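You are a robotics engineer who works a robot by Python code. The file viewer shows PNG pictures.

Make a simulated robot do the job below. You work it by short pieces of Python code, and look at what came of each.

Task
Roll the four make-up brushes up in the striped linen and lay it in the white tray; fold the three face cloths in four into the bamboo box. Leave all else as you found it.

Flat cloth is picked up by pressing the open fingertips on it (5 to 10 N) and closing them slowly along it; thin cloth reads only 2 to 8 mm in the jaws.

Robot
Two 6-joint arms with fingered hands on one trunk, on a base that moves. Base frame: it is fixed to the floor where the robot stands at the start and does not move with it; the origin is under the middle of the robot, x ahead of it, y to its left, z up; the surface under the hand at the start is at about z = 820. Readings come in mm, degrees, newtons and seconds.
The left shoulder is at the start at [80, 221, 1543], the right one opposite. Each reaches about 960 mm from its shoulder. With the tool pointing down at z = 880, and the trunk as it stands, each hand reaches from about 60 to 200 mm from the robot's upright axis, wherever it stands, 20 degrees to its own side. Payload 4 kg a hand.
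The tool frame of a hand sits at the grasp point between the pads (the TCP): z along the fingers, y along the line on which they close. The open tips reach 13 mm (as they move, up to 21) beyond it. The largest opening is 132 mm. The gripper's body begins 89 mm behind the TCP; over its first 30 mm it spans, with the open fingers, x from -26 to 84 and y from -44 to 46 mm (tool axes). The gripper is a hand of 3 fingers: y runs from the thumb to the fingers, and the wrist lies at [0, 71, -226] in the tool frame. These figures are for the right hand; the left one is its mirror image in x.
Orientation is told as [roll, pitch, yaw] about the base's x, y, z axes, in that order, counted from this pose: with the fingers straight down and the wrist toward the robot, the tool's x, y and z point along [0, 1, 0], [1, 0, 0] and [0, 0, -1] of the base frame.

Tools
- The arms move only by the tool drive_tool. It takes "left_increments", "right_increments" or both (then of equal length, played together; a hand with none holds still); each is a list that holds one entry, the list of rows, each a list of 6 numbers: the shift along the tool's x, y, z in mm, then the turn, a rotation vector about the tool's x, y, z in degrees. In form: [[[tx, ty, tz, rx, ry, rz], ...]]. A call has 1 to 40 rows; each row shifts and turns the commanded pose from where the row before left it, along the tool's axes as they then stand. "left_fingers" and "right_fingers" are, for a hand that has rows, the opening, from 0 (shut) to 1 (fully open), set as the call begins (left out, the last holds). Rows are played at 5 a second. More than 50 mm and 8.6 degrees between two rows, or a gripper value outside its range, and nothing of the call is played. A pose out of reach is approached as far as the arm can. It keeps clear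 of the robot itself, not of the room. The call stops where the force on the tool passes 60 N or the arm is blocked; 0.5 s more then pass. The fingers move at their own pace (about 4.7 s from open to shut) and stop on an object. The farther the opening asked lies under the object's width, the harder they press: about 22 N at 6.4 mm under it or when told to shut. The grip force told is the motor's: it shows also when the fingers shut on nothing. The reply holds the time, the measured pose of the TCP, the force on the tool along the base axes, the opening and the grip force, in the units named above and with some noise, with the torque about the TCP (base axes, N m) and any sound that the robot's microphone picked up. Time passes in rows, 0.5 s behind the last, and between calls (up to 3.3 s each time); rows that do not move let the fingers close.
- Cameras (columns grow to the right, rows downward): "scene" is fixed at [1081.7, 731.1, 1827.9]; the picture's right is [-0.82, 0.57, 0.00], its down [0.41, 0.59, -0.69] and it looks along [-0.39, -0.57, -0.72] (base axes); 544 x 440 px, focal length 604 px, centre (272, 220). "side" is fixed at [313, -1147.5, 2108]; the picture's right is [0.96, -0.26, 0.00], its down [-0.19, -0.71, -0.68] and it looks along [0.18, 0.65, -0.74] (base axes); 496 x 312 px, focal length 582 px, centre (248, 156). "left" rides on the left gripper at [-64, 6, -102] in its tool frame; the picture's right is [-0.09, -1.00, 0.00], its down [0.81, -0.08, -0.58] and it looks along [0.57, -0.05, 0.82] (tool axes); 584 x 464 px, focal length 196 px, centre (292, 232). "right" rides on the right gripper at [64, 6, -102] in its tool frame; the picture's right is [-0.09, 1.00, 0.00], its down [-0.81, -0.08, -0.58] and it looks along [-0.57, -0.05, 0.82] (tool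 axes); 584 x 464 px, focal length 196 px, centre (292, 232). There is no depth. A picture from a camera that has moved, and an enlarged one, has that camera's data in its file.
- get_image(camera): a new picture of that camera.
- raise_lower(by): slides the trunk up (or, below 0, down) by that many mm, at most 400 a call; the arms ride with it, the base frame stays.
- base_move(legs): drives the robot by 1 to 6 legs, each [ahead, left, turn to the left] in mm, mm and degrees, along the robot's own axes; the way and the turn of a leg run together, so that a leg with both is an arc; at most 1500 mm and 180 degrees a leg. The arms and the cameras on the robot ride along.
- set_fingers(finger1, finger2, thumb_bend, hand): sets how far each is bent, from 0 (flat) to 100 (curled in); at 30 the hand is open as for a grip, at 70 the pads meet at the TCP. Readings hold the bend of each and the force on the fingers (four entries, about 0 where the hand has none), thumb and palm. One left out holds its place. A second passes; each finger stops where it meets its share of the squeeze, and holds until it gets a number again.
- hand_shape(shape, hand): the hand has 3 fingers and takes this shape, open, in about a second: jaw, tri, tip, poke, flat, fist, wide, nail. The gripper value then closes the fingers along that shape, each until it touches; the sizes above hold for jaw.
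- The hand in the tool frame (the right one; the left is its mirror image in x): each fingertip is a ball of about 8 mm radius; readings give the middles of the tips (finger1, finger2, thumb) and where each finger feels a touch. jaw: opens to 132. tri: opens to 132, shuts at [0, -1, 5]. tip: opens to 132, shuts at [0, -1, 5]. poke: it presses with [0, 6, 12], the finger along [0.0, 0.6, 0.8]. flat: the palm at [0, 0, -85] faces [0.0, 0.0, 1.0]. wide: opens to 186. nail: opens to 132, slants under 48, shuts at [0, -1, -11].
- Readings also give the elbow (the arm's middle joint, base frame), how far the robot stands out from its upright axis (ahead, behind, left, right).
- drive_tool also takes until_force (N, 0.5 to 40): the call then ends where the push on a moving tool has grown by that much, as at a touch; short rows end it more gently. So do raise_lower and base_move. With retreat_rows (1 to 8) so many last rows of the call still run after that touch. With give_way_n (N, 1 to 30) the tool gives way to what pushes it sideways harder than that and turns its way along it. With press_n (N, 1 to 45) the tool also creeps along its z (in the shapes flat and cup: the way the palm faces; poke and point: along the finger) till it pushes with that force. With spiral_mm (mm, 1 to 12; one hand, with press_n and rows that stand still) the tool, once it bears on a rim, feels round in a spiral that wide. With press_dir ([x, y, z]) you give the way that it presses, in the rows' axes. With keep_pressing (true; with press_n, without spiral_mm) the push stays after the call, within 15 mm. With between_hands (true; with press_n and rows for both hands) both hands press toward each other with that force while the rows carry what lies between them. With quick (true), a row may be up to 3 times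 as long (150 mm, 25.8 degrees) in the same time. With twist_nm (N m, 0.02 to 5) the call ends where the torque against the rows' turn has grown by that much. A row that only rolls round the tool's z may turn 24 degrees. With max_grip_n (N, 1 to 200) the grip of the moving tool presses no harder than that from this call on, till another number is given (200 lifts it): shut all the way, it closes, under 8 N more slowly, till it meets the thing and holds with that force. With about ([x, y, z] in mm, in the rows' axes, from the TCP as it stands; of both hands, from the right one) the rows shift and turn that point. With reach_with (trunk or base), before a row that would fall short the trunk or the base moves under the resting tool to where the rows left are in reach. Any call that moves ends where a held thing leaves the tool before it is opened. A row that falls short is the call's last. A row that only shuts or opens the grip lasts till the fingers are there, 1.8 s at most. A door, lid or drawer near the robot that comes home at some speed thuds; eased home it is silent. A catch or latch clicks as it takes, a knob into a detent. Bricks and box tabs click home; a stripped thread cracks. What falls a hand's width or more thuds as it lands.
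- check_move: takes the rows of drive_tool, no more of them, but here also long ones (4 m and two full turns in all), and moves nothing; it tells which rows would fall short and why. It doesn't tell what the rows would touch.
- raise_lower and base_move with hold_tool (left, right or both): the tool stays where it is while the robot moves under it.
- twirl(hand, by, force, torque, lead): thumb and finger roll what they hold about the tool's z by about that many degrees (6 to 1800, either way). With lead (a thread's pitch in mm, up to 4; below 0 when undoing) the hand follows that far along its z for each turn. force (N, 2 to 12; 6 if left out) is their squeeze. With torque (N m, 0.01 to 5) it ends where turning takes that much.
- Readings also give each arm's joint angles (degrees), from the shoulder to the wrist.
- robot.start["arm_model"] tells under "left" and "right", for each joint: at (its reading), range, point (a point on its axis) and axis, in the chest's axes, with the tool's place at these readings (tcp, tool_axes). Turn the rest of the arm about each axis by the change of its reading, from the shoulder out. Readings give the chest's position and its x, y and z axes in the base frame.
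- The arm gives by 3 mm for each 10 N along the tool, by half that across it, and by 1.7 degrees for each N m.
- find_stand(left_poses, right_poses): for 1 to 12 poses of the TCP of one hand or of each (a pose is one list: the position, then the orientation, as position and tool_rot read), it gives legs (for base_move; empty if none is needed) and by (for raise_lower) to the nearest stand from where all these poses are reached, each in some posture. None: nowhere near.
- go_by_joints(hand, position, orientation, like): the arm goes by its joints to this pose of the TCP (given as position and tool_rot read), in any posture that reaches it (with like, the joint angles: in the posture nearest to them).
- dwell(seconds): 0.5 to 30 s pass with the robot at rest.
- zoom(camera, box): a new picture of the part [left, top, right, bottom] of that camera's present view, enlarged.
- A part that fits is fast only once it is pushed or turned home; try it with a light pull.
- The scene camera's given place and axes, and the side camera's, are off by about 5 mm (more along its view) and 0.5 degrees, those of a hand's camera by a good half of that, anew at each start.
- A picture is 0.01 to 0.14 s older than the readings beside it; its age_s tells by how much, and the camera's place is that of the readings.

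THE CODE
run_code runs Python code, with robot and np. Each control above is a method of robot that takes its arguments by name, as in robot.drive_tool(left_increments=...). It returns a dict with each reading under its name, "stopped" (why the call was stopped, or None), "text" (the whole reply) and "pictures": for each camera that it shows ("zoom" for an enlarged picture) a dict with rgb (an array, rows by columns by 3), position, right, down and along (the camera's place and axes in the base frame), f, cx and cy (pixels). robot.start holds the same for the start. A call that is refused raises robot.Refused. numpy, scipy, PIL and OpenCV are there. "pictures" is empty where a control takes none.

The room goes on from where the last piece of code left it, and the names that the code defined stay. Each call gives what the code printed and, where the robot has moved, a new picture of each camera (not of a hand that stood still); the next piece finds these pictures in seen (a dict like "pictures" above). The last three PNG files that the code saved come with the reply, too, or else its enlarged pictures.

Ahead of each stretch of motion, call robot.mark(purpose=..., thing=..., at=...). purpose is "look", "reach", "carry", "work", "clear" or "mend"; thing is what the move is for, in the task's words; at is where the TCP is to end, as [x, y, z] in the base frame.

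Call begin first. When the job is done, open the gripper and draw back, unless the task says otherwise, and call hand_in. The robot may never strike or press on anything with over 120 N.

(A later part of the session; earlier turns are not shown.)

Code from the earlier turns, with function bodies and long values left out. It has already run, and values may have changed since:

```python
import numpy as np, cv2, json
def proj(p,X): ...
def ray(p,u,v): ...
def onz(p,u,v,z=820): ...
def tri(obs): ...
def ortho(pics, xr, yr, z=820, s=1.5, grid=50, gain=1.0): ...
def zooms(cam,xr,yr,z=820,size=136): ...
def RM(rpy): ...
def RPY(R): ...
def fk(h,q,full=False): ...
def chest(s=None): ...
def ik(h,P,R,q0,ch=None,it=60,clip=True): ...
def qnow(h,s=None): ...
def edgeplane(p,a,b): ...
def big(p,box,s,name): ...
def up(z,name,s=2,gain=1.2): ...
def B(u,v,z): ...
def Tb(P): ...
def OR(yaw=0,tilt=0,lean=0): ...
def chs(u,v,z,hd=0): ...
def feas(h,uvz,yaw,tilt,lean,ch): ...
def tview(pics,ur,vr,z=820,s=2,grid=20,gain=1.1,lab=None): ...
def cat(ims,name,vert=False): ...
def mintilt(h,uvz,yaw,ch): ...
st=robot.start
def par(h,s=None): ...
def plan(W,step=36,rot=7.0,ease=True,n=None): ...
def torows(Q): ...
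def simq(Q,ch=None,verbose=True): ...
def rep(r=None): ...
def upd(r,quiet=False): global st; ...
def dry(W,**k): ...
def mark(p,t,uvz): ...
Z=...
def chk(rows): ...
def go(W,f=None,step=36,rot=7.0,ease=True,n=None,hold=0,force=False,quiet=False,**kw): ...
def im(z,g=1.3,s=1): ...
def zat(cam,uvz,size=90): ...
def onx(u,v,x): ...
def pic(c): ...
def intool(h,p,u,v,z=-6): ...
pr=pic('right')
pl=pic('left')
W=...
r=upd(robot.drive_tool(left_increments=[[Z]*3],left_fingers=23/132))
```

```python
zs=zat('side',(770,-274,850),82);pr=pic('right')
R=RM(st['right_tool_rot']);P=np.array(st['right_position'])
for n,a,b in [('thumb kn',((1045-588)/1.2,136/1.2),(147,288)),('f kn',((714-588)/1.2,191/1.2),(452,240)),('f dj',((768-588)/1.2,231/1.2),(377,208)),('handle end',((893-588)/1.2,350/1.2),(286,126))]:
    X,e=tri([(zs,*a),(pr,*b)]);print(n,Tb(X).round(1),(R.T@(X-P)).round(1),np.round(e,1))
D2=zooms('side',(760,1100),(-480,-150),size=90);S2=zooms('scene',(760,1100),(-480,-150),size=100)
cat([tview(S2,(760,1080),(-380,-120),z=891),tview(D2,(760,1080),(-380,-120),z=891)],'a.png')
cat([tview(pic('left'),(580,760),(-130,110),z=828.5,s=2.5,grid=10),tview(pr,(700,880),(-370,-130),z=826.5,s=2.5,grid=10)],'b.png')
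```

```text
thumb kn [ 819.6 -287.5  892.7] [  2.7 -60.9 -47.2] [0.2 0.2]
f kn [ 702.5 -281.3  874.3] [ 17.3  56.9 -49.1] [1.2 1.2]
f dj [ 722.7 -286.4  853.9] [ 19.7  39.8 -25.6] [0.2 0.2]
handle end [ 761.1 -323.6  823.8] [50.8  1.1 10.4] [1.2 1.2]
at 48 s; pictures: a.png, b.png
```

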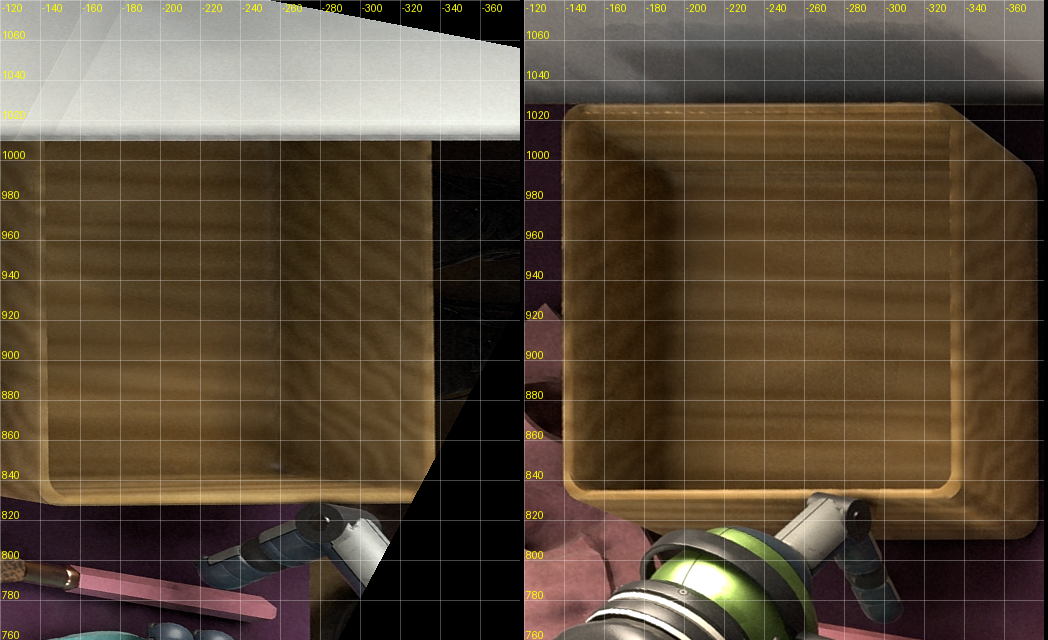

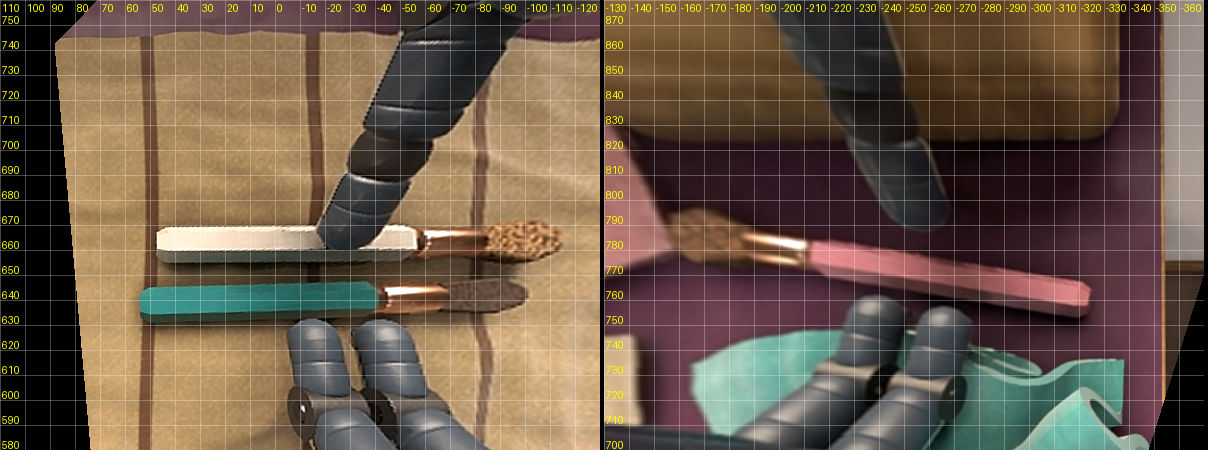

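```python
mark('reach','black and pink make-up brushes',(654,224,819))
W={'right':[(767.5,-274,835,170,10,0),(767,-274,831,170,10,0),(767,-274,827,170,10,0),(767,-274,825,170,10,0)],
   'left':[(642.5,-12,853,-180,0,0),(646,80,868,-176,0,0),(653,205,862,-170,0,0),(654,224,845,-169.7,0,0)]}
r=go(W,step=30)
cat([tview(pic('left'),(590,720),(110,340),z=826.5,s=3,grid=10),im(zat('side',(770,-274,850),82),1.6,1.2)],'a.png')
```

```text
t 50.9 stopped: None | chest [ 152.  -14. 1572.]
  left [ 653.9  223.7  845.  -169.7   -0.1   -0.2] F [-0.2, 0.2, -0.5] w 21.2 g 0.1 ff [0.1, 0.0, 0.0, 0.0, 0.1] q [1.0, -1.0, 76.0, -10.0, -36.0, -164.0]
  right [ 767.6 -273.4  827.6  170.1    9.8   -0.4] F [0.1, -0.8, 5.8] w 23.4 g 0.1 ff [0.0, 0.0, 0.0, 0.0, 0.0] q [3.0, 16.0, 48.0, -16.0, -15.0, -159.0]
at 51 s; pictures: scene, right, left, side, a.png
```

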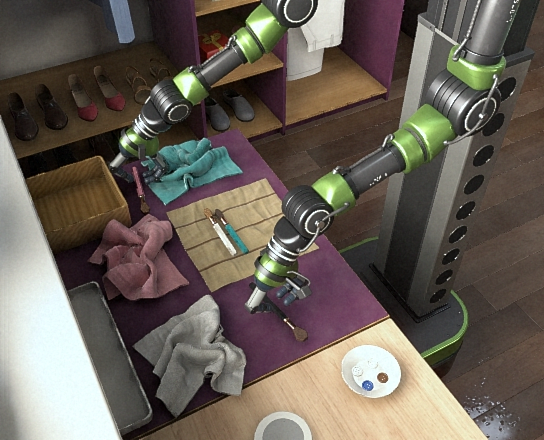

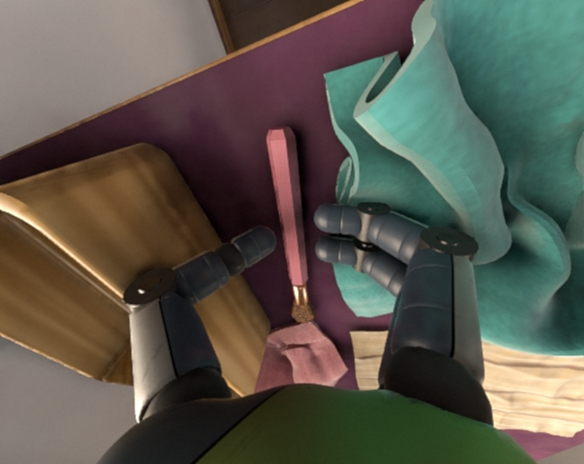

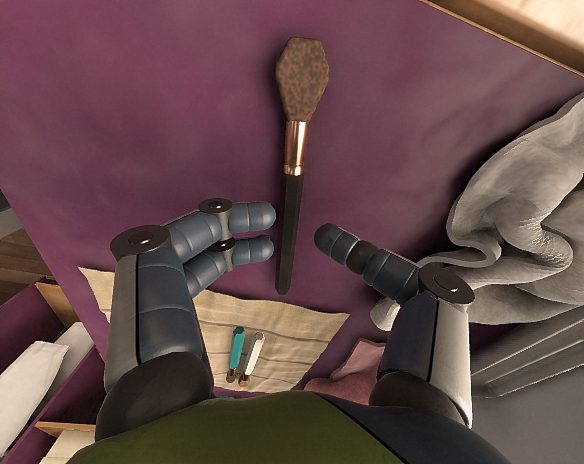

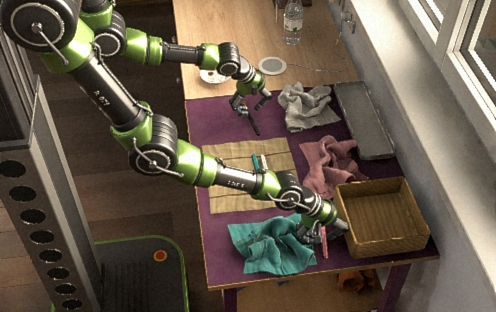

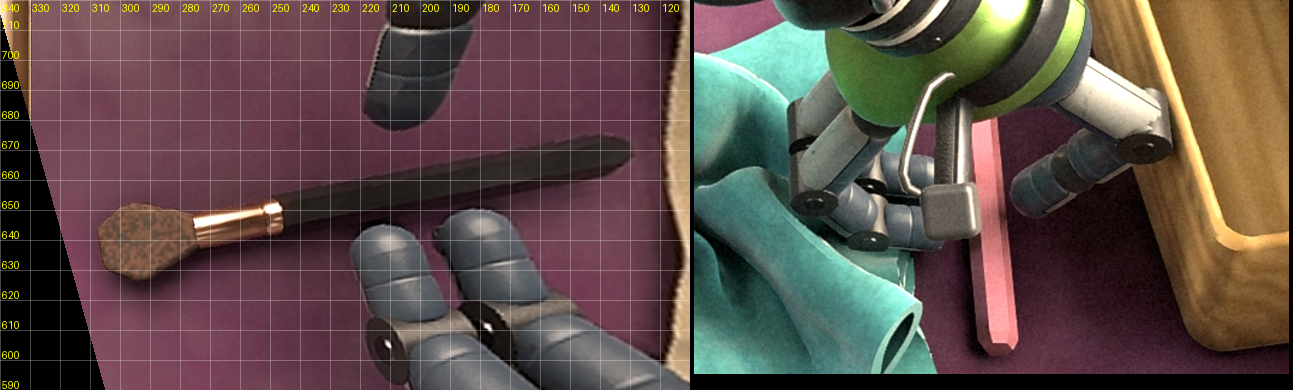

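```python
cat([im(robot.zoom(camera='right',box=[250,150,410,300])['pictures']['zoom'],1.8,1.2),im(zat('scene',(760,-274,835),90),1.6,1.2)],'a.png')
print(st['right_ft_torque'],st['right_fingertips'])
```

```text
[0.15, 0.31, 0.06] [[11.6, 20.6, -10.9], [-12.0, 18.7, -11.8], [0.5, -20.6, -11.7]]
at 51 s; pictures: a.png
```

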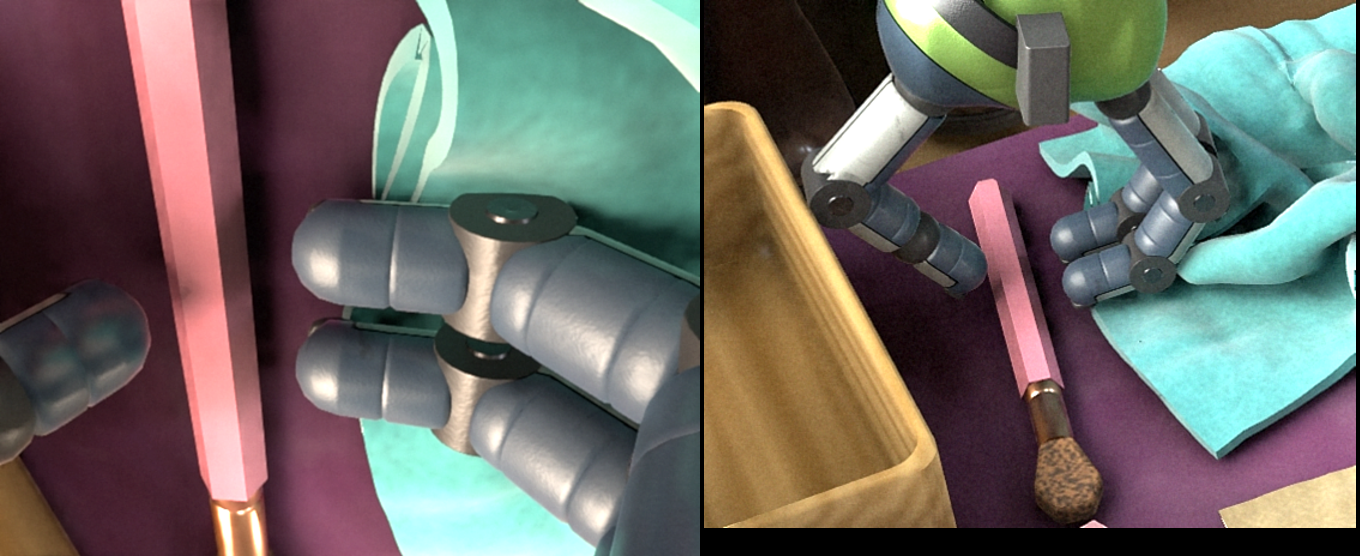

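```python
W={'right':[(766,-274,823.5,170,8,0),(758,-274,820.5,170,1,0)],'left':[(653.5,224,832,-169.7,0,0),(653.5,224,821,-169.7,0,0)]}
r=go(W,step=5,rot=2)
r=upd(robot.drive_tool(left_increments=[[Z]*4],right_increments=[[Z]*4],press_n=4));print(r.get('left_touch'),r.get('right_touch'),r['right_ft_torque'])
cat([im(robot.zoom(camera='right',box=[220,130,400,300])['pictures']['zoom'],1.8,1.2),im(zat('scene',(760,-274,835),90),1.6,1.2)],'a.png')
```

```text
t 53.1 stopped: None | chest [ 152.  -14. 1572.]
  left [ 653.7  224.3  820.9 -169.8    0.2    0.2] F [-0.3, 0.5, -0.5] w 21.2 g 0.1 ff [0.1, 0.1, 0.0, 0.0, 0.0] q [1.0, 1.0, 70.0, -12.0, -31.0, -162.0]
  right [ 759.8 -274.2  821.1  169.8    1.1    0.1] F [2.5, -0.3, 6.9] w 23.4 g 0.0 ff [0.1, 0.0, 0.0, 0.0, 0.0] q [3.0, 21.0, 42.0, -11.0, -22.0, -164.0]
t 54.3 stopped: None | chest [ 152.  -14. 1572.]
  left [ 653.9  224.   817.8 -169.7    0.4    0.2] F [-1.1, 1.2, 3.5] w 22.7 g 0.0 ff [0.0, 0.1, 0.0, 0.1, 3.5] q [1.0, 1.0, 69.0, -13.0, -30.0, -162.0]
  right [ 758.8 -274.3  821.9  169.8    1.1    0.1] F [1.5, -0.3, 5.1] w 23.8 g 0.2 ff [0.0, 0.0, 0.0, 0.0, 0.0] q [3.0, 20.0, 43.0, -11.0, -23.0, -165.0]
[None, None, [1.3, -18.5, -2.5]] None [-0.05, 0.19, 0.01]
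at 54 s; pictures: scene, right, left, side, a.png
```

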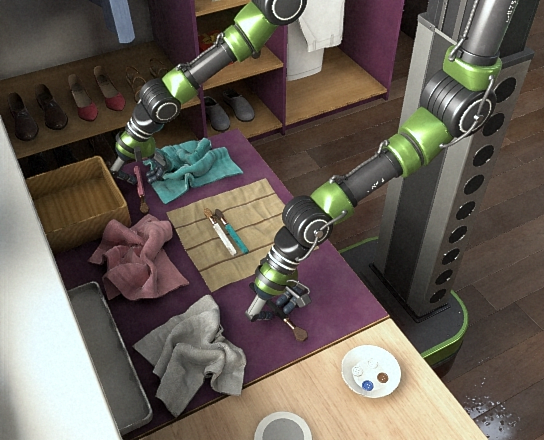

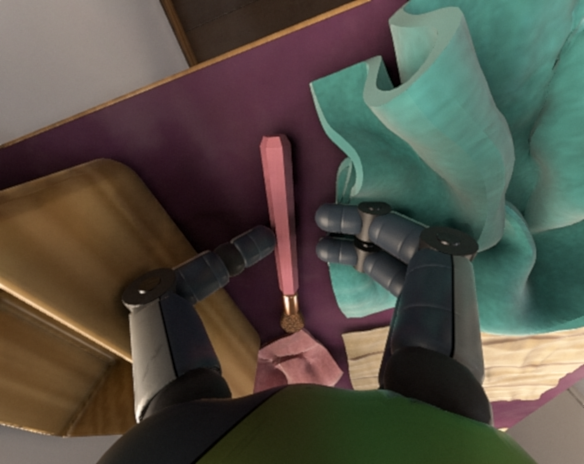

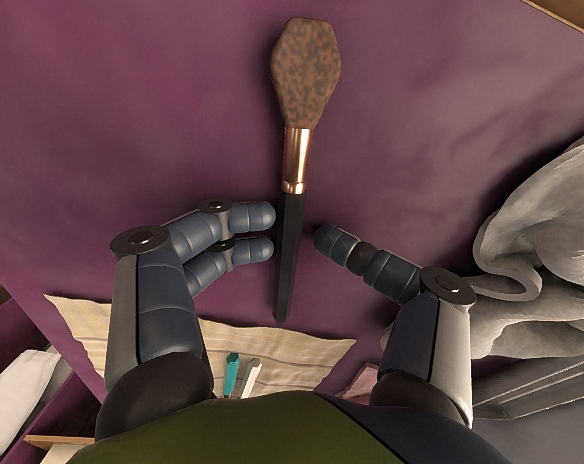

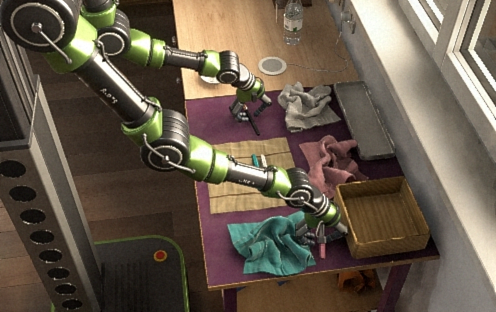

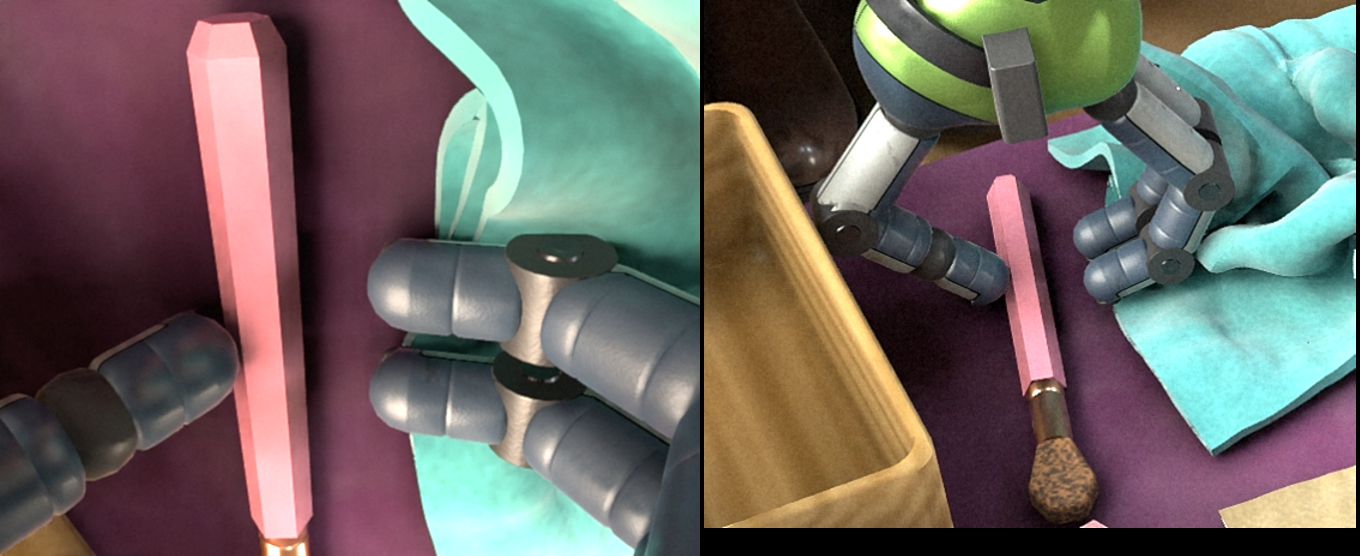

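```python
r=go({'right':[(759,-274,828,170,2,0),(762.5,-274,827,170,3,0),(762.5,-274,819.5,170,3,0)]},step=3.5,f={'right':18.5})
print(r.get('right_touch'),r['right_ft_torque'],r['right_fingertips'])
cat([im(robot.zoom(camera='right',box=[220,130,400,300])['pictures']['zoom'],1.8,1.2),im(zat('scene',(760,-274,835),90),1.6,1.2)],'a.png')
```

```text
t 56.0 stopped: None | chest [ 150.  -14. 1572.]
  left [ 653.1  223.6  818.6 -169.7    0.5    0.2] F [-1.6, 0.6, 4.8] w 22.3 g 0.1 ff [0.0, 0.1, 0.0, 0.1, 4.8] q [1.0, 1.0, 69.0, -13.0, -30.0, -162.0]
  right [ 761.6 -274.   821.9  170.1    2.7    0. ] F [-1.9, 0.0, 8.8] w 18.7 g 0.1 ff [0.1, 0.1, 0.1, 0.0, 0.1] q [3.0, 20.0, 43.0, -11.0, -21.0, -164.0]
None [-0.04, 0.36, 0.0] [[12.4, 18.3, -10.9], [-12.4, 17.5, -10.8], [0.6, -17.8, -12.1]]
at 56 s; pictures: scene, right, side, a.png
```

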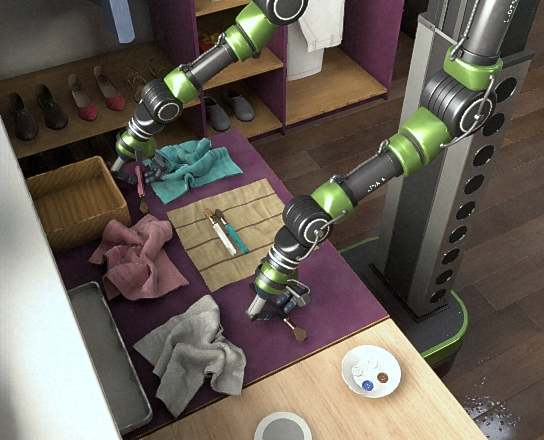

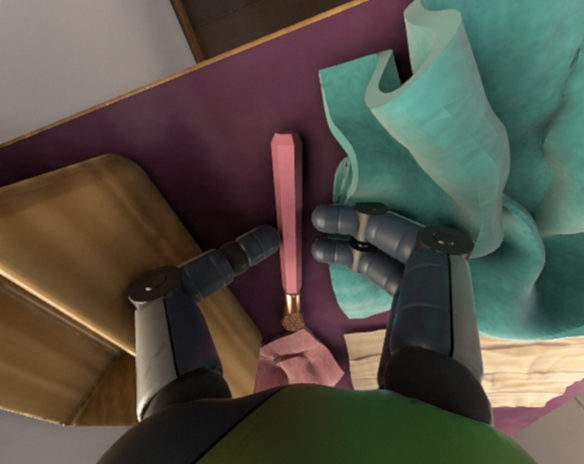

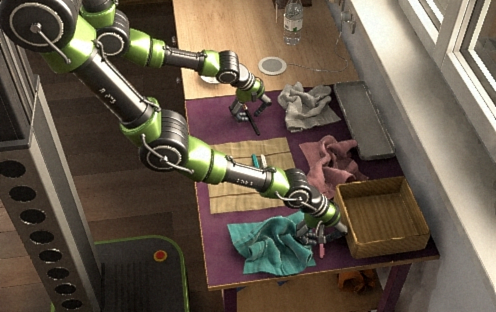

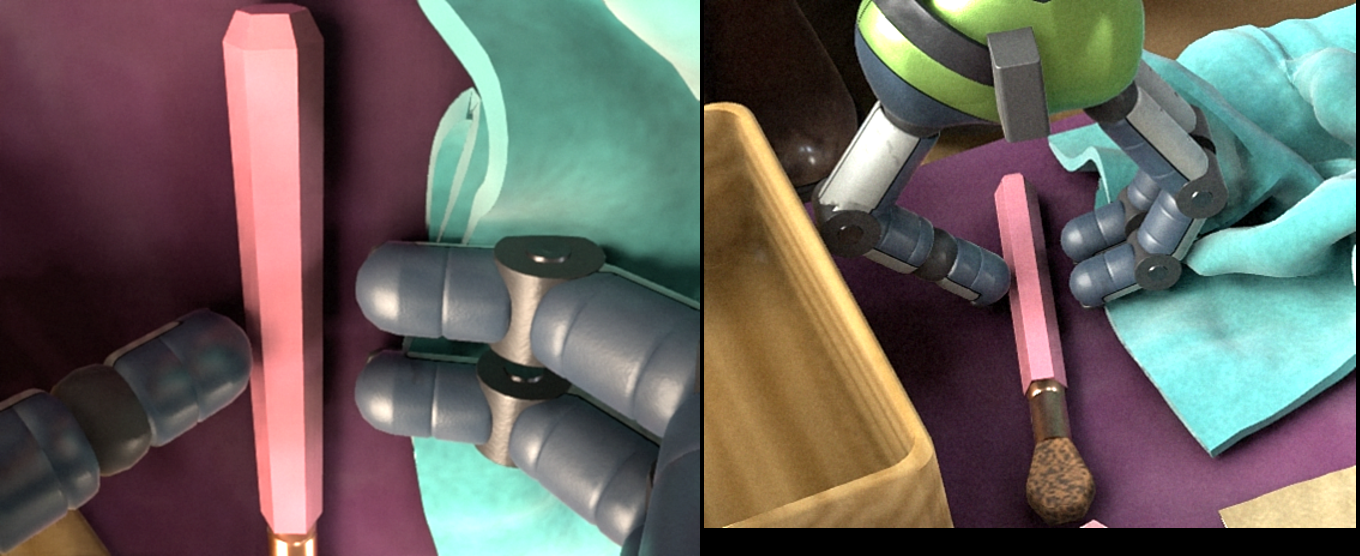

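```python
r=upd(robot.drive_tool(right_increments=[[[0,0,1.2,-.5,0,0]]*3+[Z]]));print(r.get('right_touch'),r['right_ft_torque'],r['right_fingertips'])
r=upd(robot.drive_tool(left_increments=[[Z]*7],right_increments=[[Z]*7],left_fingers=0,right_fingers=0,max_grip_n=5));print(r.get('left_touch'),r.get('right_touch'),r['left_fingertips'],r['right_fingertips'])
cat([im(robot.zoom(camera='right',box=[220,130,400,300])['pictures']['zoom'],1.8,1.2),im(zat('scene',(760,-274,835),90),1.6,1.2)],'a.png')
```

```text
t 57.2 stopped: None | chest [ 149.  -13. 1572.]
  left [ 653.   223.7  818.2 -169.7    0.4    0.2] F [-1.8, 0.1, 3.9] w 23.0 g 0.0 ff [0.1, 0.0, 0.0, 0.0, 3.9] q [1.0, 1.0, 69.0, -13.0, -30.0, -162.0]
  right [ 762.1 -273.8  820.2  170.1    1.4    0.4] F [-3.7, 0.4, 15.7] w 18.4 g 0.0 ff [0.0, 0.1, 0.0, 0.0, 0.1] q [3.0, 22.0, 40.0, -10.0, -21.0, -165.0]
None [-0.11, 0.51, 0.0] [[12.4, 18.3, -10.9], [-12.4, 17.5, -10.8], [0.6, -17.8, -12.1]]
t 59.4 stopped: None | chest [ 150.  -14. 1572.]
  left [ 653.6  223.7  817.9 -169.7    0.3    0.2] F [0.7, -0.3, 2.2] w 9.4 g 4.9 ff [2.2, 2.3, 0.0, 0.0, 6.1] q [1.0, 1.0, 69.0, -13.0, -30.0, -162.0]
  right [ 762.6 -273.9  819.4  170.3    1.5    0.5] F [-1.4, -0.3, 12.9] w 11.2 g 5.2 ff [0.0, 3.5, 0.0, 0.0, 3.4] q [3.0, 22.0, 40.0, -10.0, -21.0, -166.0]
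[[-11.0, 5.3, -7.8], [12.1, 6.0, -7.5], [0.0, -8.6, -7.6]] [None, [-10.3, 6.6, -7.1], [-0.7, -4.5, -8.6]] [[-11.9, 12.2, -11.8], [12.1, 11.5, -11.6], [-0.2, -14.3, -11.4]] [[11.8, 19.1, -13.3], [-11.5, 13.5, -9.5], [-0.1, -10.0, -13.3]]
at 59 s; pictures: scene, right, left, side, a.png
```

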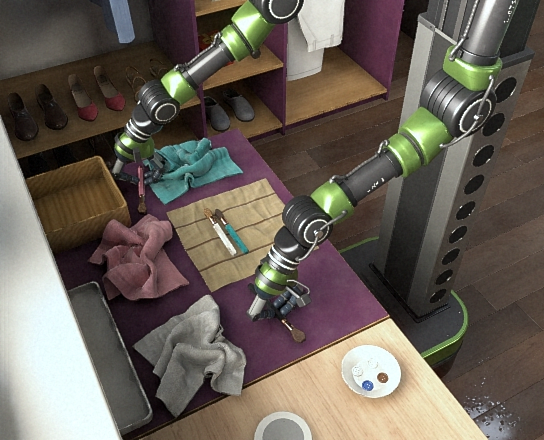

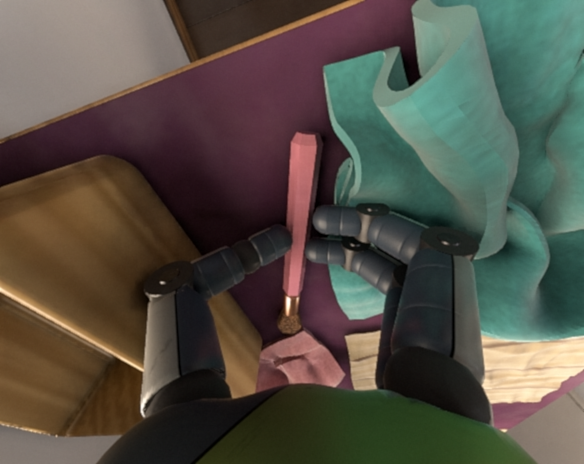

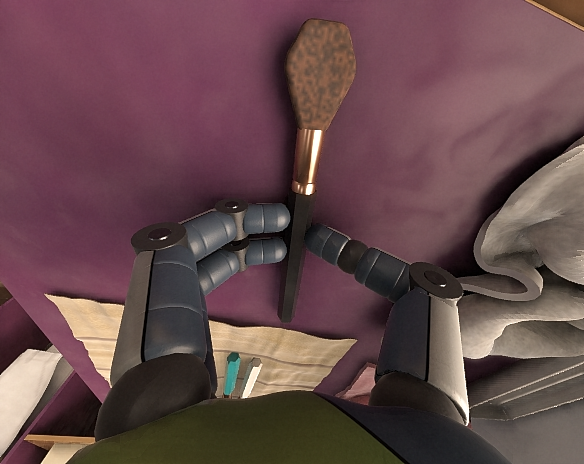

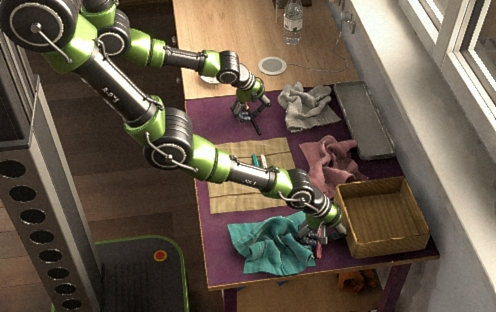

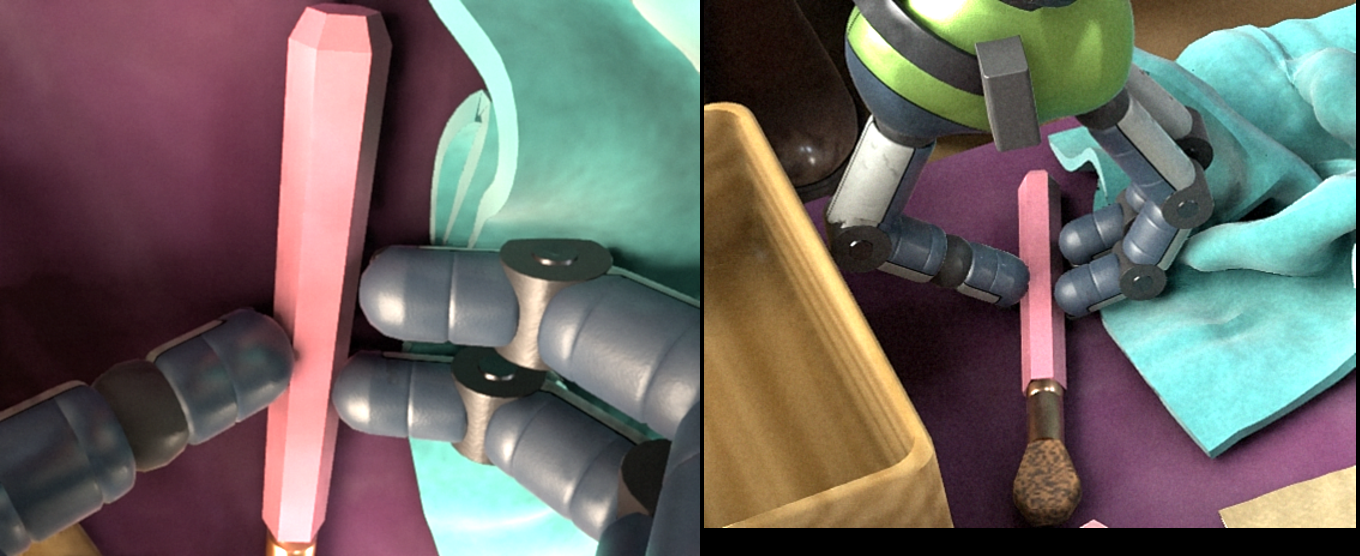

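```python
mark('carry','pink and black make-up brushes to the striped linen',(650,-20,840))
up_=lambda d:[0,0,-d,0,0,0]
rows=[up_(x) for x in [1.5,1.5,1.5,1.5,1.5,1.5,2,3,4,6,6]]
r=upd(robot.drive_tool(left_increments=[rows],right_increments=[rows]));print(r.get('left_touch'),r.get('right_touch'),r['left_fingertips'],r['right_fingertips'])
cat([im(robot.zoom(camera='right',box=[220,130,400,300])['pictures']['zoom'],1.8,1.2),im(zat('scene',(760,-274,845),100),1.6,1.2)],'a.png')
```

```text
t 62.2 stopped: None | chest [ 152.  -14. 1572.]
  left [ 653.8  223.9  846.2 -169.7    0.2    0.2] F [-0.8, 0.5, -1.4] w 6.8 g 5.1 ff [1.7, 1.7, 0.0, 0.0, 3.1] q [1.0, -1.0, 76.0, -11.0, -36.0, -164.0]
  right [ 760.3 -274.1  844.3  170.2    1.7    0.4] F [0.5, 0.2, 0.2] w 9.4 g 4.6 ff [0.7, 2.5, 0.0, 0.0, 2.6] q [3.0, 17.0, 52.0, -8.0, -28.0, -168.0]
[[-12.0, 3.5, -4.8], [11.0, 4.4, -4.9], [0.0, -6.1, -9.4]] [[15.2, 10.9, -6.2], [-7.7, 6.2, -4.6], [-0.5, -4.0, -9.9]] [[-13.0, 9.8, -11.0], [11.8, 10.0, -10.8], [-0.3, -13.6, -13.2]] [[11.5, 15.8, -11.4], [-12.0, 11.6, -10.3], [-0.1, -10.0, -13.3]]
at 62 s; pictures: scene, right, left, side, a.png
```

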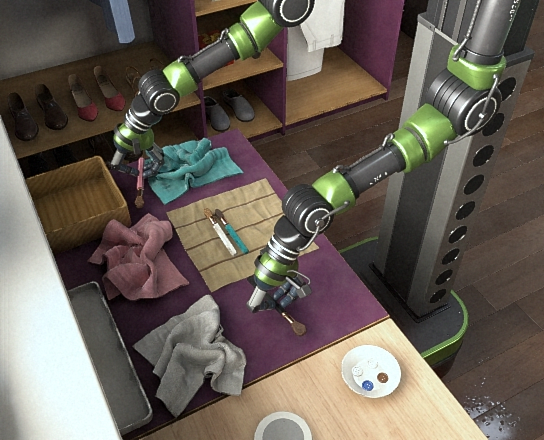

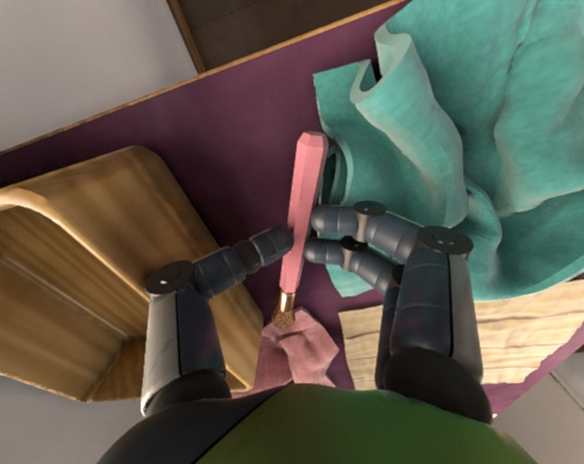

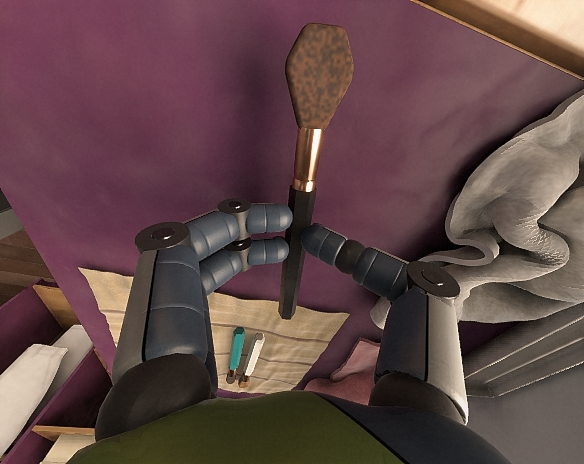

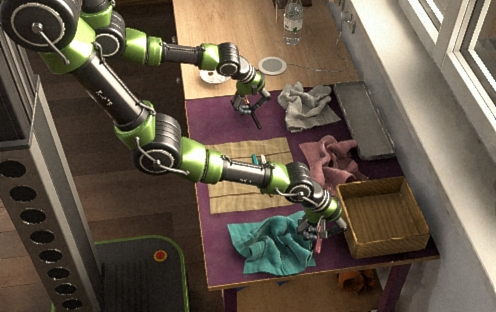

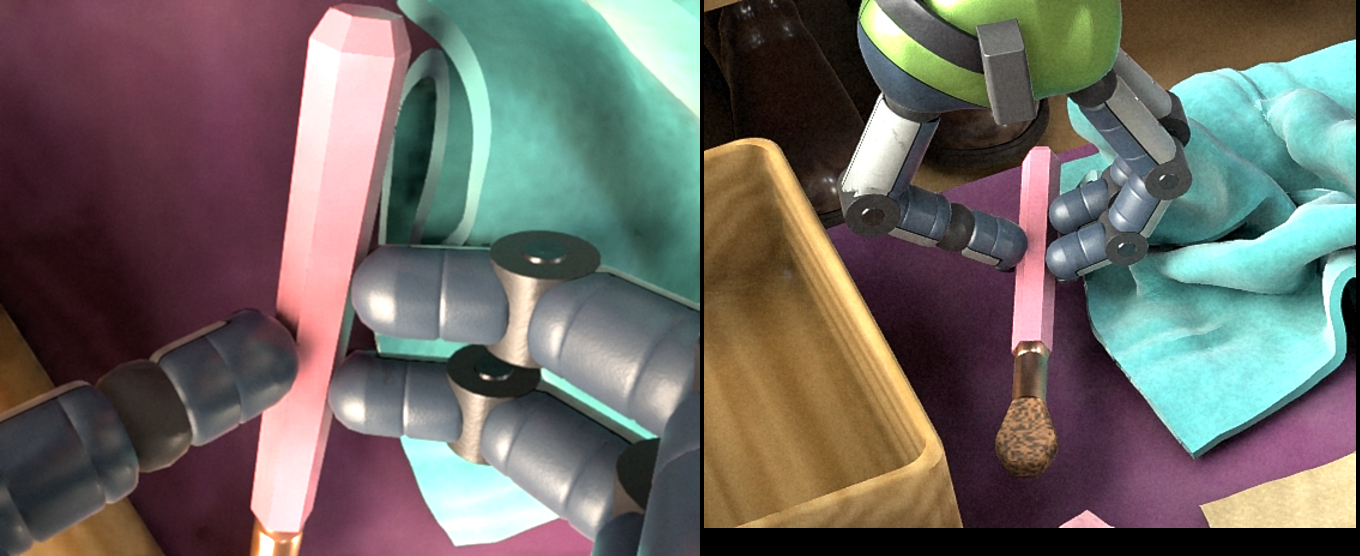

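```python
rep()
pl=pic('left');pr=pic('right')
print('black',intool('left',pl,322,26),intool('left',pl,303,185),intool('left',pl,287,316))
print('pink',intool('right',pr,313,134),intool('right',pr,289,292),intool('right',pr,283,326))
zs=zat('scene',(760,-274,845),100)
R=RM(st['right_tool_rot']);P=np.array(st['right_position'])
for a,b in [(((1040-704)/1.2,150/1.2),(313,134)),(((1032-704)/1.2,348/1.2),(289,292))]:
    X,e=tri([(zs,*a),(pr,*b)]);print(Tb(X).round(1),(R.T@(X-P)).round(1),np.round(e,1))
```

```text
t 62.2 stopped: None | chest [ 152.  -14. 1572.]
  left [ 653.8  223.9  846.2 -169.7    0.2    0.2] F [-0.8, 0.5, -1.4] w 6.8 g 5.1 ff [1.7, 1.7, 0.0, 0.0, 3.1] q [1.0, -1.0, 76.0, -11.0, -36.0, -164.0]
  right [ 760.3 -274.1  844.3  170.2    1.7    0.4] F [0.5, 0.2, 0.2] w 9.4 g 4.6 ff [0.7, 2.5, 0.0, 0.0, 2.6] q [3.0, 17.0, 52.0, -8.0, -28.0, -168.0]
black [-83.7  -2.7  -6. ] [-26.5  -3.3  -6. ] [90.7 -4.2 -6. ]
pink [48.7 14.3 -6. ] [-58.3  -7.3  -6. ] [-105.4  -17.5   -6. ]
[ 737.8 -321.1  857. ] [ 50.   13.8 -13.7] [0.2 0.2]
[ 776.5 -221.2  853.7] [-55.1  -7.2  -8.5] [0.3 0.3]
at 62 s; pictures: 180_zoom.png
```

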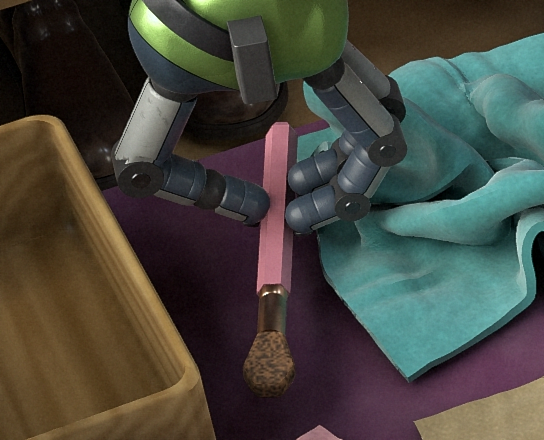

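```python
W={'right':[(757,-274,865,170,3,0),(745,-266,885,173,2,0),(715,-245,892,180,0,0),(700,-232,892,184,0,0),(698,-230,892,184.5,0,0)],
   'left':[(650,212,860,-170,0,0),(638,130,866,-175,0,0),(623,20,858,-180,0,0),(621,2,845,-180.4,0,0),(621,2,835.5,-180.4,0,0)]}
r=go(W,step=20,rot=5)
print(r.get('left_touch'),r.get('right_touch'))
if r['stopped'] is None:
    r=upd(robot.drive_tool(left_increments=[[Z]*3],left_fingers=23/132))
```

```text
right 14 rows; margins [104.  70.  53. 156.  73. -15.] err 0.0 end [  -0.    4.   78.    4.  -42. -187.] maxstep 5.0
left 14 rows; margins [ 75.  63.  66. 133.  71.   9.] err 0.0 end [ -32.    4.   68.  -31.  -41. -130.] maxstep 4.0
right hand would fall short: row 8, 10, 12, 13 (row 8: joint 6 at its end (1 is at the shoulder); short by 5.0 mm and 2.0 degrees; another posture of the arm reaches the last pose; with reach_with the robot looks for a place from which the rows are in reach)
left fingertips at the last pose, as now bent (base frame): [[608.0, -53.0, 846.0], [606.0, -77.0, 847.0], [630.0, -67.0, 849.0]]
right fingertips at the last pose, as now bent (base frame): [[651.0, -317.0, 904.0], [657.0, -293.0, 902.0], [678.0, -306.0, 905.0]]
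Traceback (most recent call last):
  File "code37", line 4, in <module>
    r=go(W,step=20,rot=5)
  File "code15", line 8, in go
    simq(Q);print(t);raise RuntimeError('not in reach')
                     ^^^^^^^^^^^^^^^^^^^^^^^^^^^^^^^^^^
RuntimeError: not in reach
at 62 s; pictures: scene, side
```

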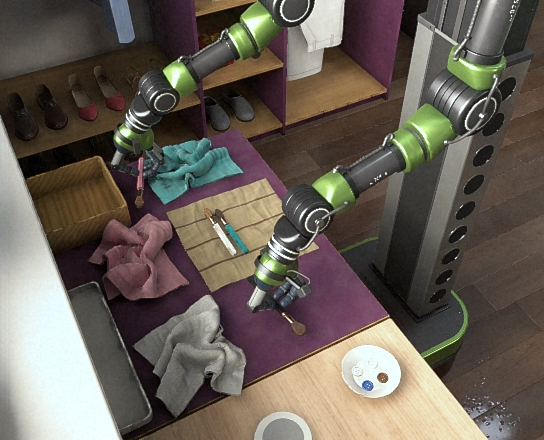

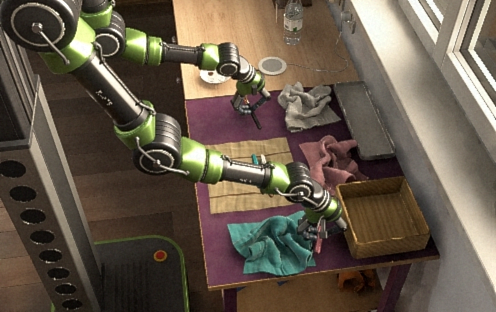

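```python
W['right']=[(757,-273,865,169.5,3,0),(745,-262,885,170,2,0),(718,-232,892,172,0,0),(702,-218,892,174,0,0),(700,-216,892,174,0,0)]
r=go(W,step=20,rot=5)
print(r.get('left_touch'),r.get('right_touch'))
if r['stopped'] is None:
    r=upd(robot.drive_tool(left_increments=[[Z]*3],left_fingers=23/132))
    tview(pic('left'),(580,760),(-130,110),z=828.5,s=3,grid=10).save('a.png')
```

```text
t 65.6 stopped: None | chest [ 152.  -15. 1572.]
  left [ 620.6    1.9  836.2 -180.1   -0.3   -0.1] F [-0.5, -0.2, 0.1] w 5.0 g 4.8 ff [2.3, 2.2, 0.0, 0.0, 4.2] q [-32.0, 4.0, 69.0, -31.0, -42.0, -130.0]
  right [ 700.3 -215.9  891.6  173.8    0.1    0.2] F [0.5, 0.3, -0.3] w 9.0 g 5.2 ff [0.7, 2.4, 0.0, 0.1, 2.7] q [-4.0, 4.0, 78.0, -9.0, -43.0, -166.0]
[[-12.8, 5.0, -4.3], [10.9, 5.2, -3.5], [0.4, -7.0, -8.2]] [[15.0, 10.4, -5.8], [-7.9, 6.4, -4.8], [-0.3, -3.7, -8.9]]
t 67.2 stopped: None | chest [ 152.  -15. 1572.]
  left [ 620.4    2.   836.4 -180.1   -0.2   -0.1] F [-0.8, -0.1, 0.5] w 22.7 g 0.1 ff [0.1, 0.0, 0.0, 0.1, 0.0] q [-32.0, 4.0, 69.0, -31.0, -42.0, -130.0]
  right [ 700.3 -216.   891.7  173.8    0.1    0.2] F [0.4, 0.1, -0.2] w 9.0 g 4.9 ff [0.7, 2.5, 0.0, 0.2, 2.7] q [-4.0, 4.0, 78.0, -9.0, -43.0, -166.0]
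at 67 s; pictures: scene, right, left, side, a.png
```

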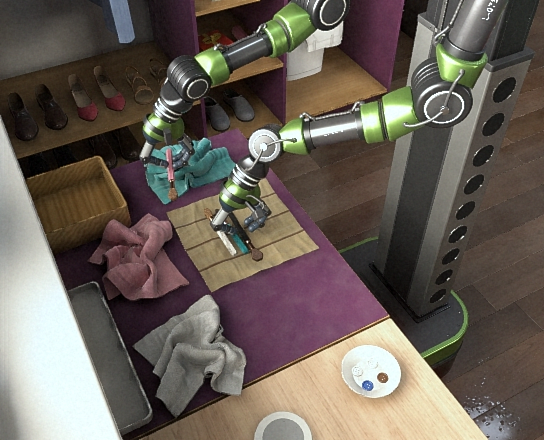

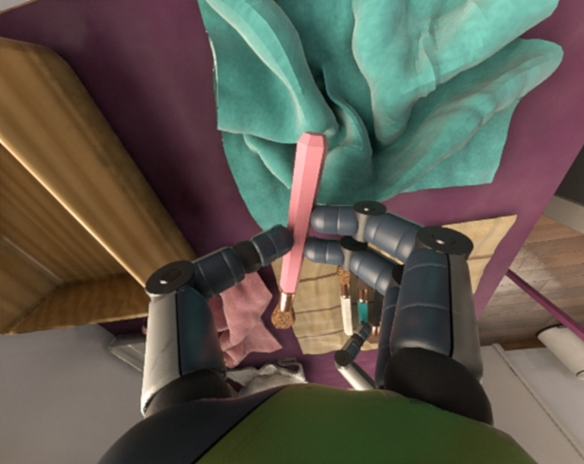

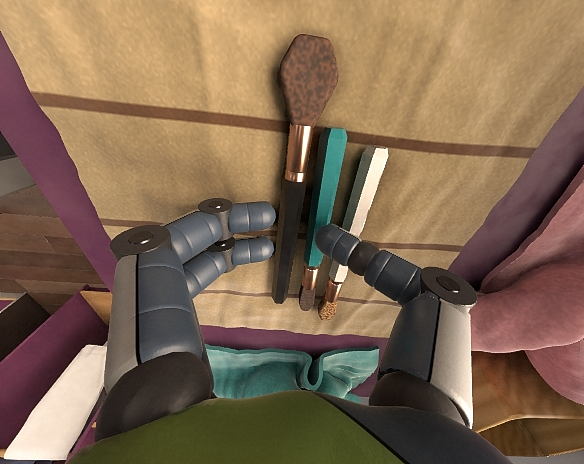

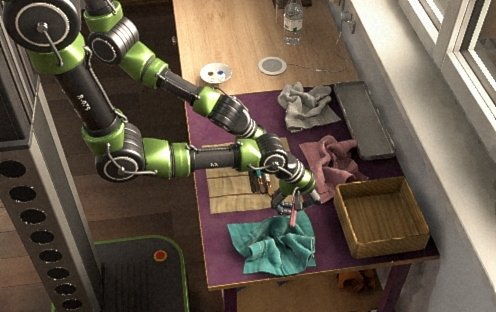

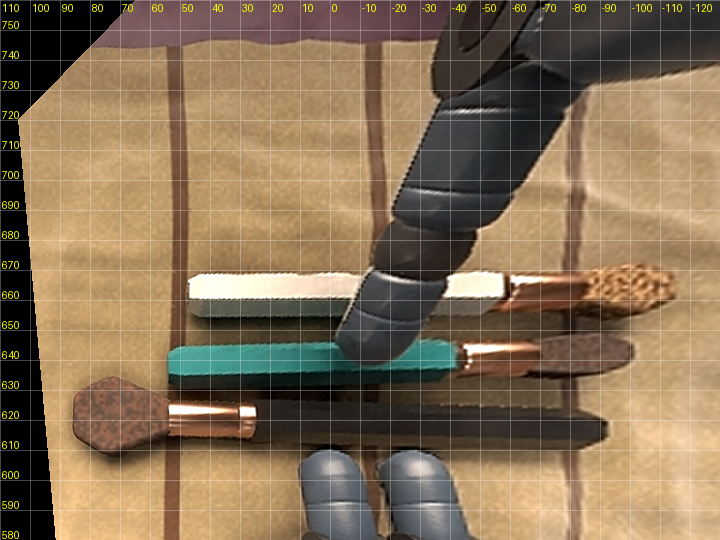

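```python
mark('carry','pink make-up brush onto the striped linen',(655,-36,836))
W={'left':[(621,4,856,-180,0,0),(650,90,885,-177,0,0),(680,165,895,-172,0,0),(682,170,895,-172,0,0),(682,170,895,-172,0,0)],
   'right':[(699,-212,892,174.5,0,0),(688,-170,888,179,0,0),(664,-70,872,188,0,0),(655,-36,850,191.4,0,0),(655,-36,836.5,191.4,0,0)]}
r=go(W,step=20,rot=5)
print(r.get('right_touch'))
if r['stopped'] is None:
    r=upd(robot.drive_tool(right_increments=[[Z]*4],right_fingers=26/132))
    tview(pic('right'),(580,760),(-130,110),z=832,s=3,grid=10).save('a.png')
```

```text
t 71.1 stopped: None | chest [ 152.  -13. 1572.]
  left [ 683.   169.7  894.9 -172.4   -0.1   -0.2] F [-1.1, -0.3, -0.6] w 22.7 g 0.0 ff [0.0, 0.0, 0.0, 0.1, 0.0] q [-7.0, 2.0, 82.0, -13.0, -45.0, -160.0]
  right [654.8 -36.1 836.2 191.6  -0.1  -0.1] F [0.4, 0.5, 0.5] w 9.0 g 5.3 ff [0.7, 2.5, 0.0, 0.0, 2.7] q [-28.0, 8.0, 64.0, -18.0, -34.0, -152.0]
[[14.7, 11.0, -5.2], [-8.4, 6.2, -4.8], [-0.9, -3.7, -9.1]]
t 72.9 stopped: None | chest [ 152.  -13. 1572.]
  left [ 683.1  169.6  895.  -172.4   -0.1   -0.2] F [-1.0, -0.5, -0.5] w 22.7 g 0.1 ff [0.0, 0.1, 0.0, 0.0, 0.0] q [-7.0, 2.0, 82.0, -13.0, -45.0, -160.0]
  right [654.6 -36.8 835.9 191.6  -0.1  -0.1] F [0.5, 1.0, -0.1] w 25.2 g 0.0 ff [0.1, 0.1, 0.0, 0.1, 0.1] q [-28.0, 8.0, 64.0, -18.0, -34.0, -153.0]
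at 73 s; pictures: scene, right, left, side, a.png
```

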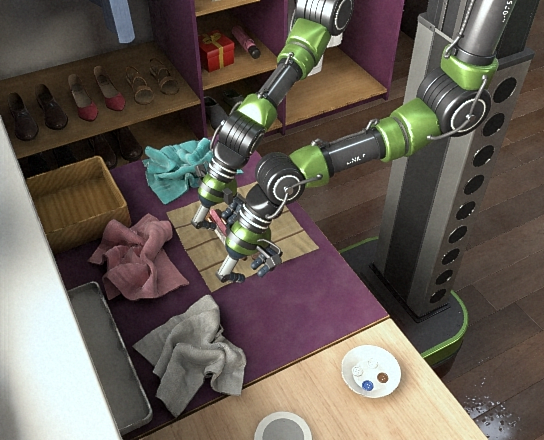

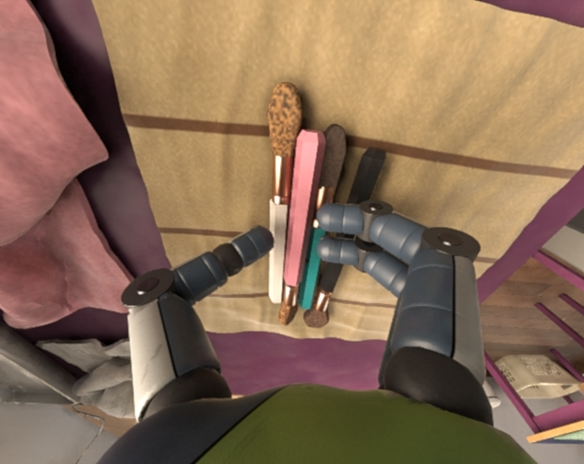

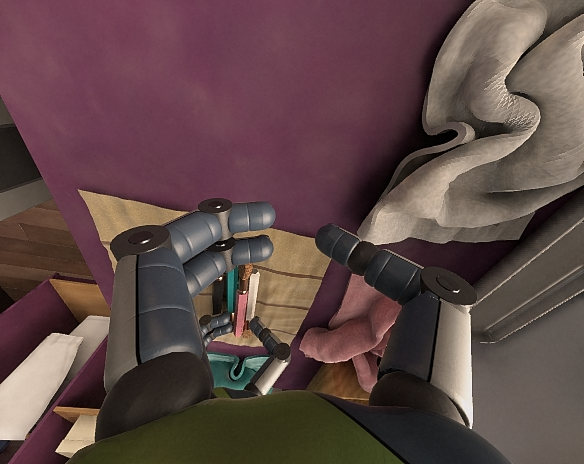

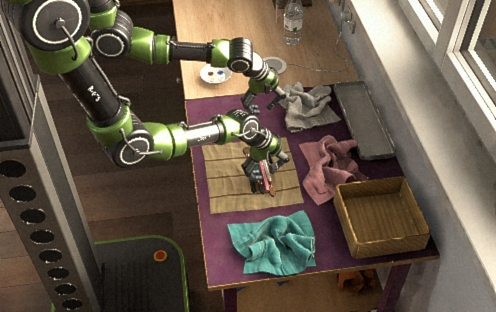

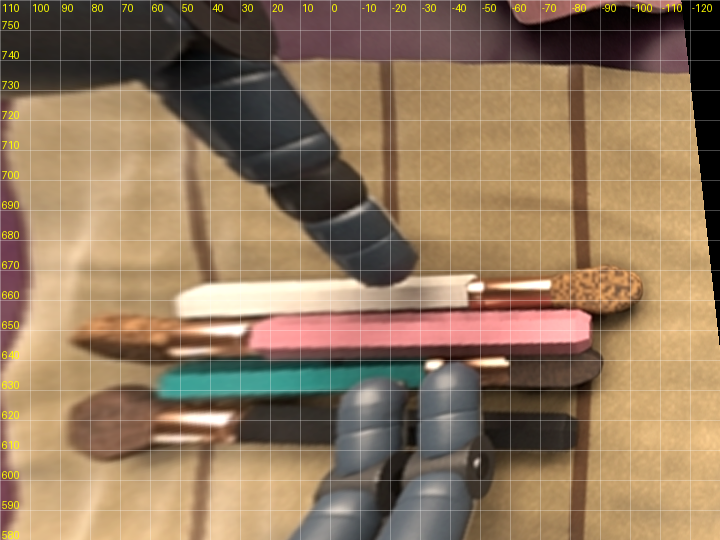

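```python
mark('reach','far edge of the striped linen',(718,-92,836))
r=go({'right':[(655,-38,858,190,0,0),(685,-85,890,181,0,0)]},step=22,rot=5,quiet=True)
for h in ['left','right']: upd(robot.hand_shape(shape='jaw',hand=h),True)
W={'left':[(700,110,888,-177,0,0),(717,68,868,-180,0,0),(718,68,850,-180,0,0)],'right':[(697,-90,890,180,0,0),(714,-92,872,180,0,0),(717,-92,850,180,0,0)]}
r=go(W,n=17,f={'left':32,'right':32},max_grip_n=200)
print(r['left_fingertips'],r['right_fingertips'])
cat([tview(pic('left'),(600,800),(-20,140),z=821.5,s=3,grid=10),tview(pic('right'),(600,800),(-170,-10),z=821.5,s=3,grid=10)],'a.png')
```

```text
t 80.4 stopped: None | chest [ 153.  -14. 1572.]
  left [ 718.2   68.9  849.6 -179.9   -0.     0.3] F [-0.6, 0.7, -0.5] w 31.0 g 0.1 ff [0.0, 0.0, 0.0, 0.0, 0.0] q [-18.0, 13.0, 59.0, -21.0, -36.0, -148.0]
  right [716.6 -91.8 849.6 179.9  -0.3   0.1] F [0.4, 0.2, 0.7] w 31.3 g 0.1 ff [0.0, 0.0, 0.1, 0.0, 0.0] q [-19.0, 14.0, 59.0, -21.0, -36.0, -148.0]
[[-12.5, 24.2, 5.1], [11.8, 24.4, 5.2], [-0.1, -25.0, 4.7]] [[12.0, 24.3, 5.1], [-11.6, 24.1, 5.2], [-0.3, -24.6, 4.3]]
at 80 s; pictures: scene, right, left, side, a.png
```

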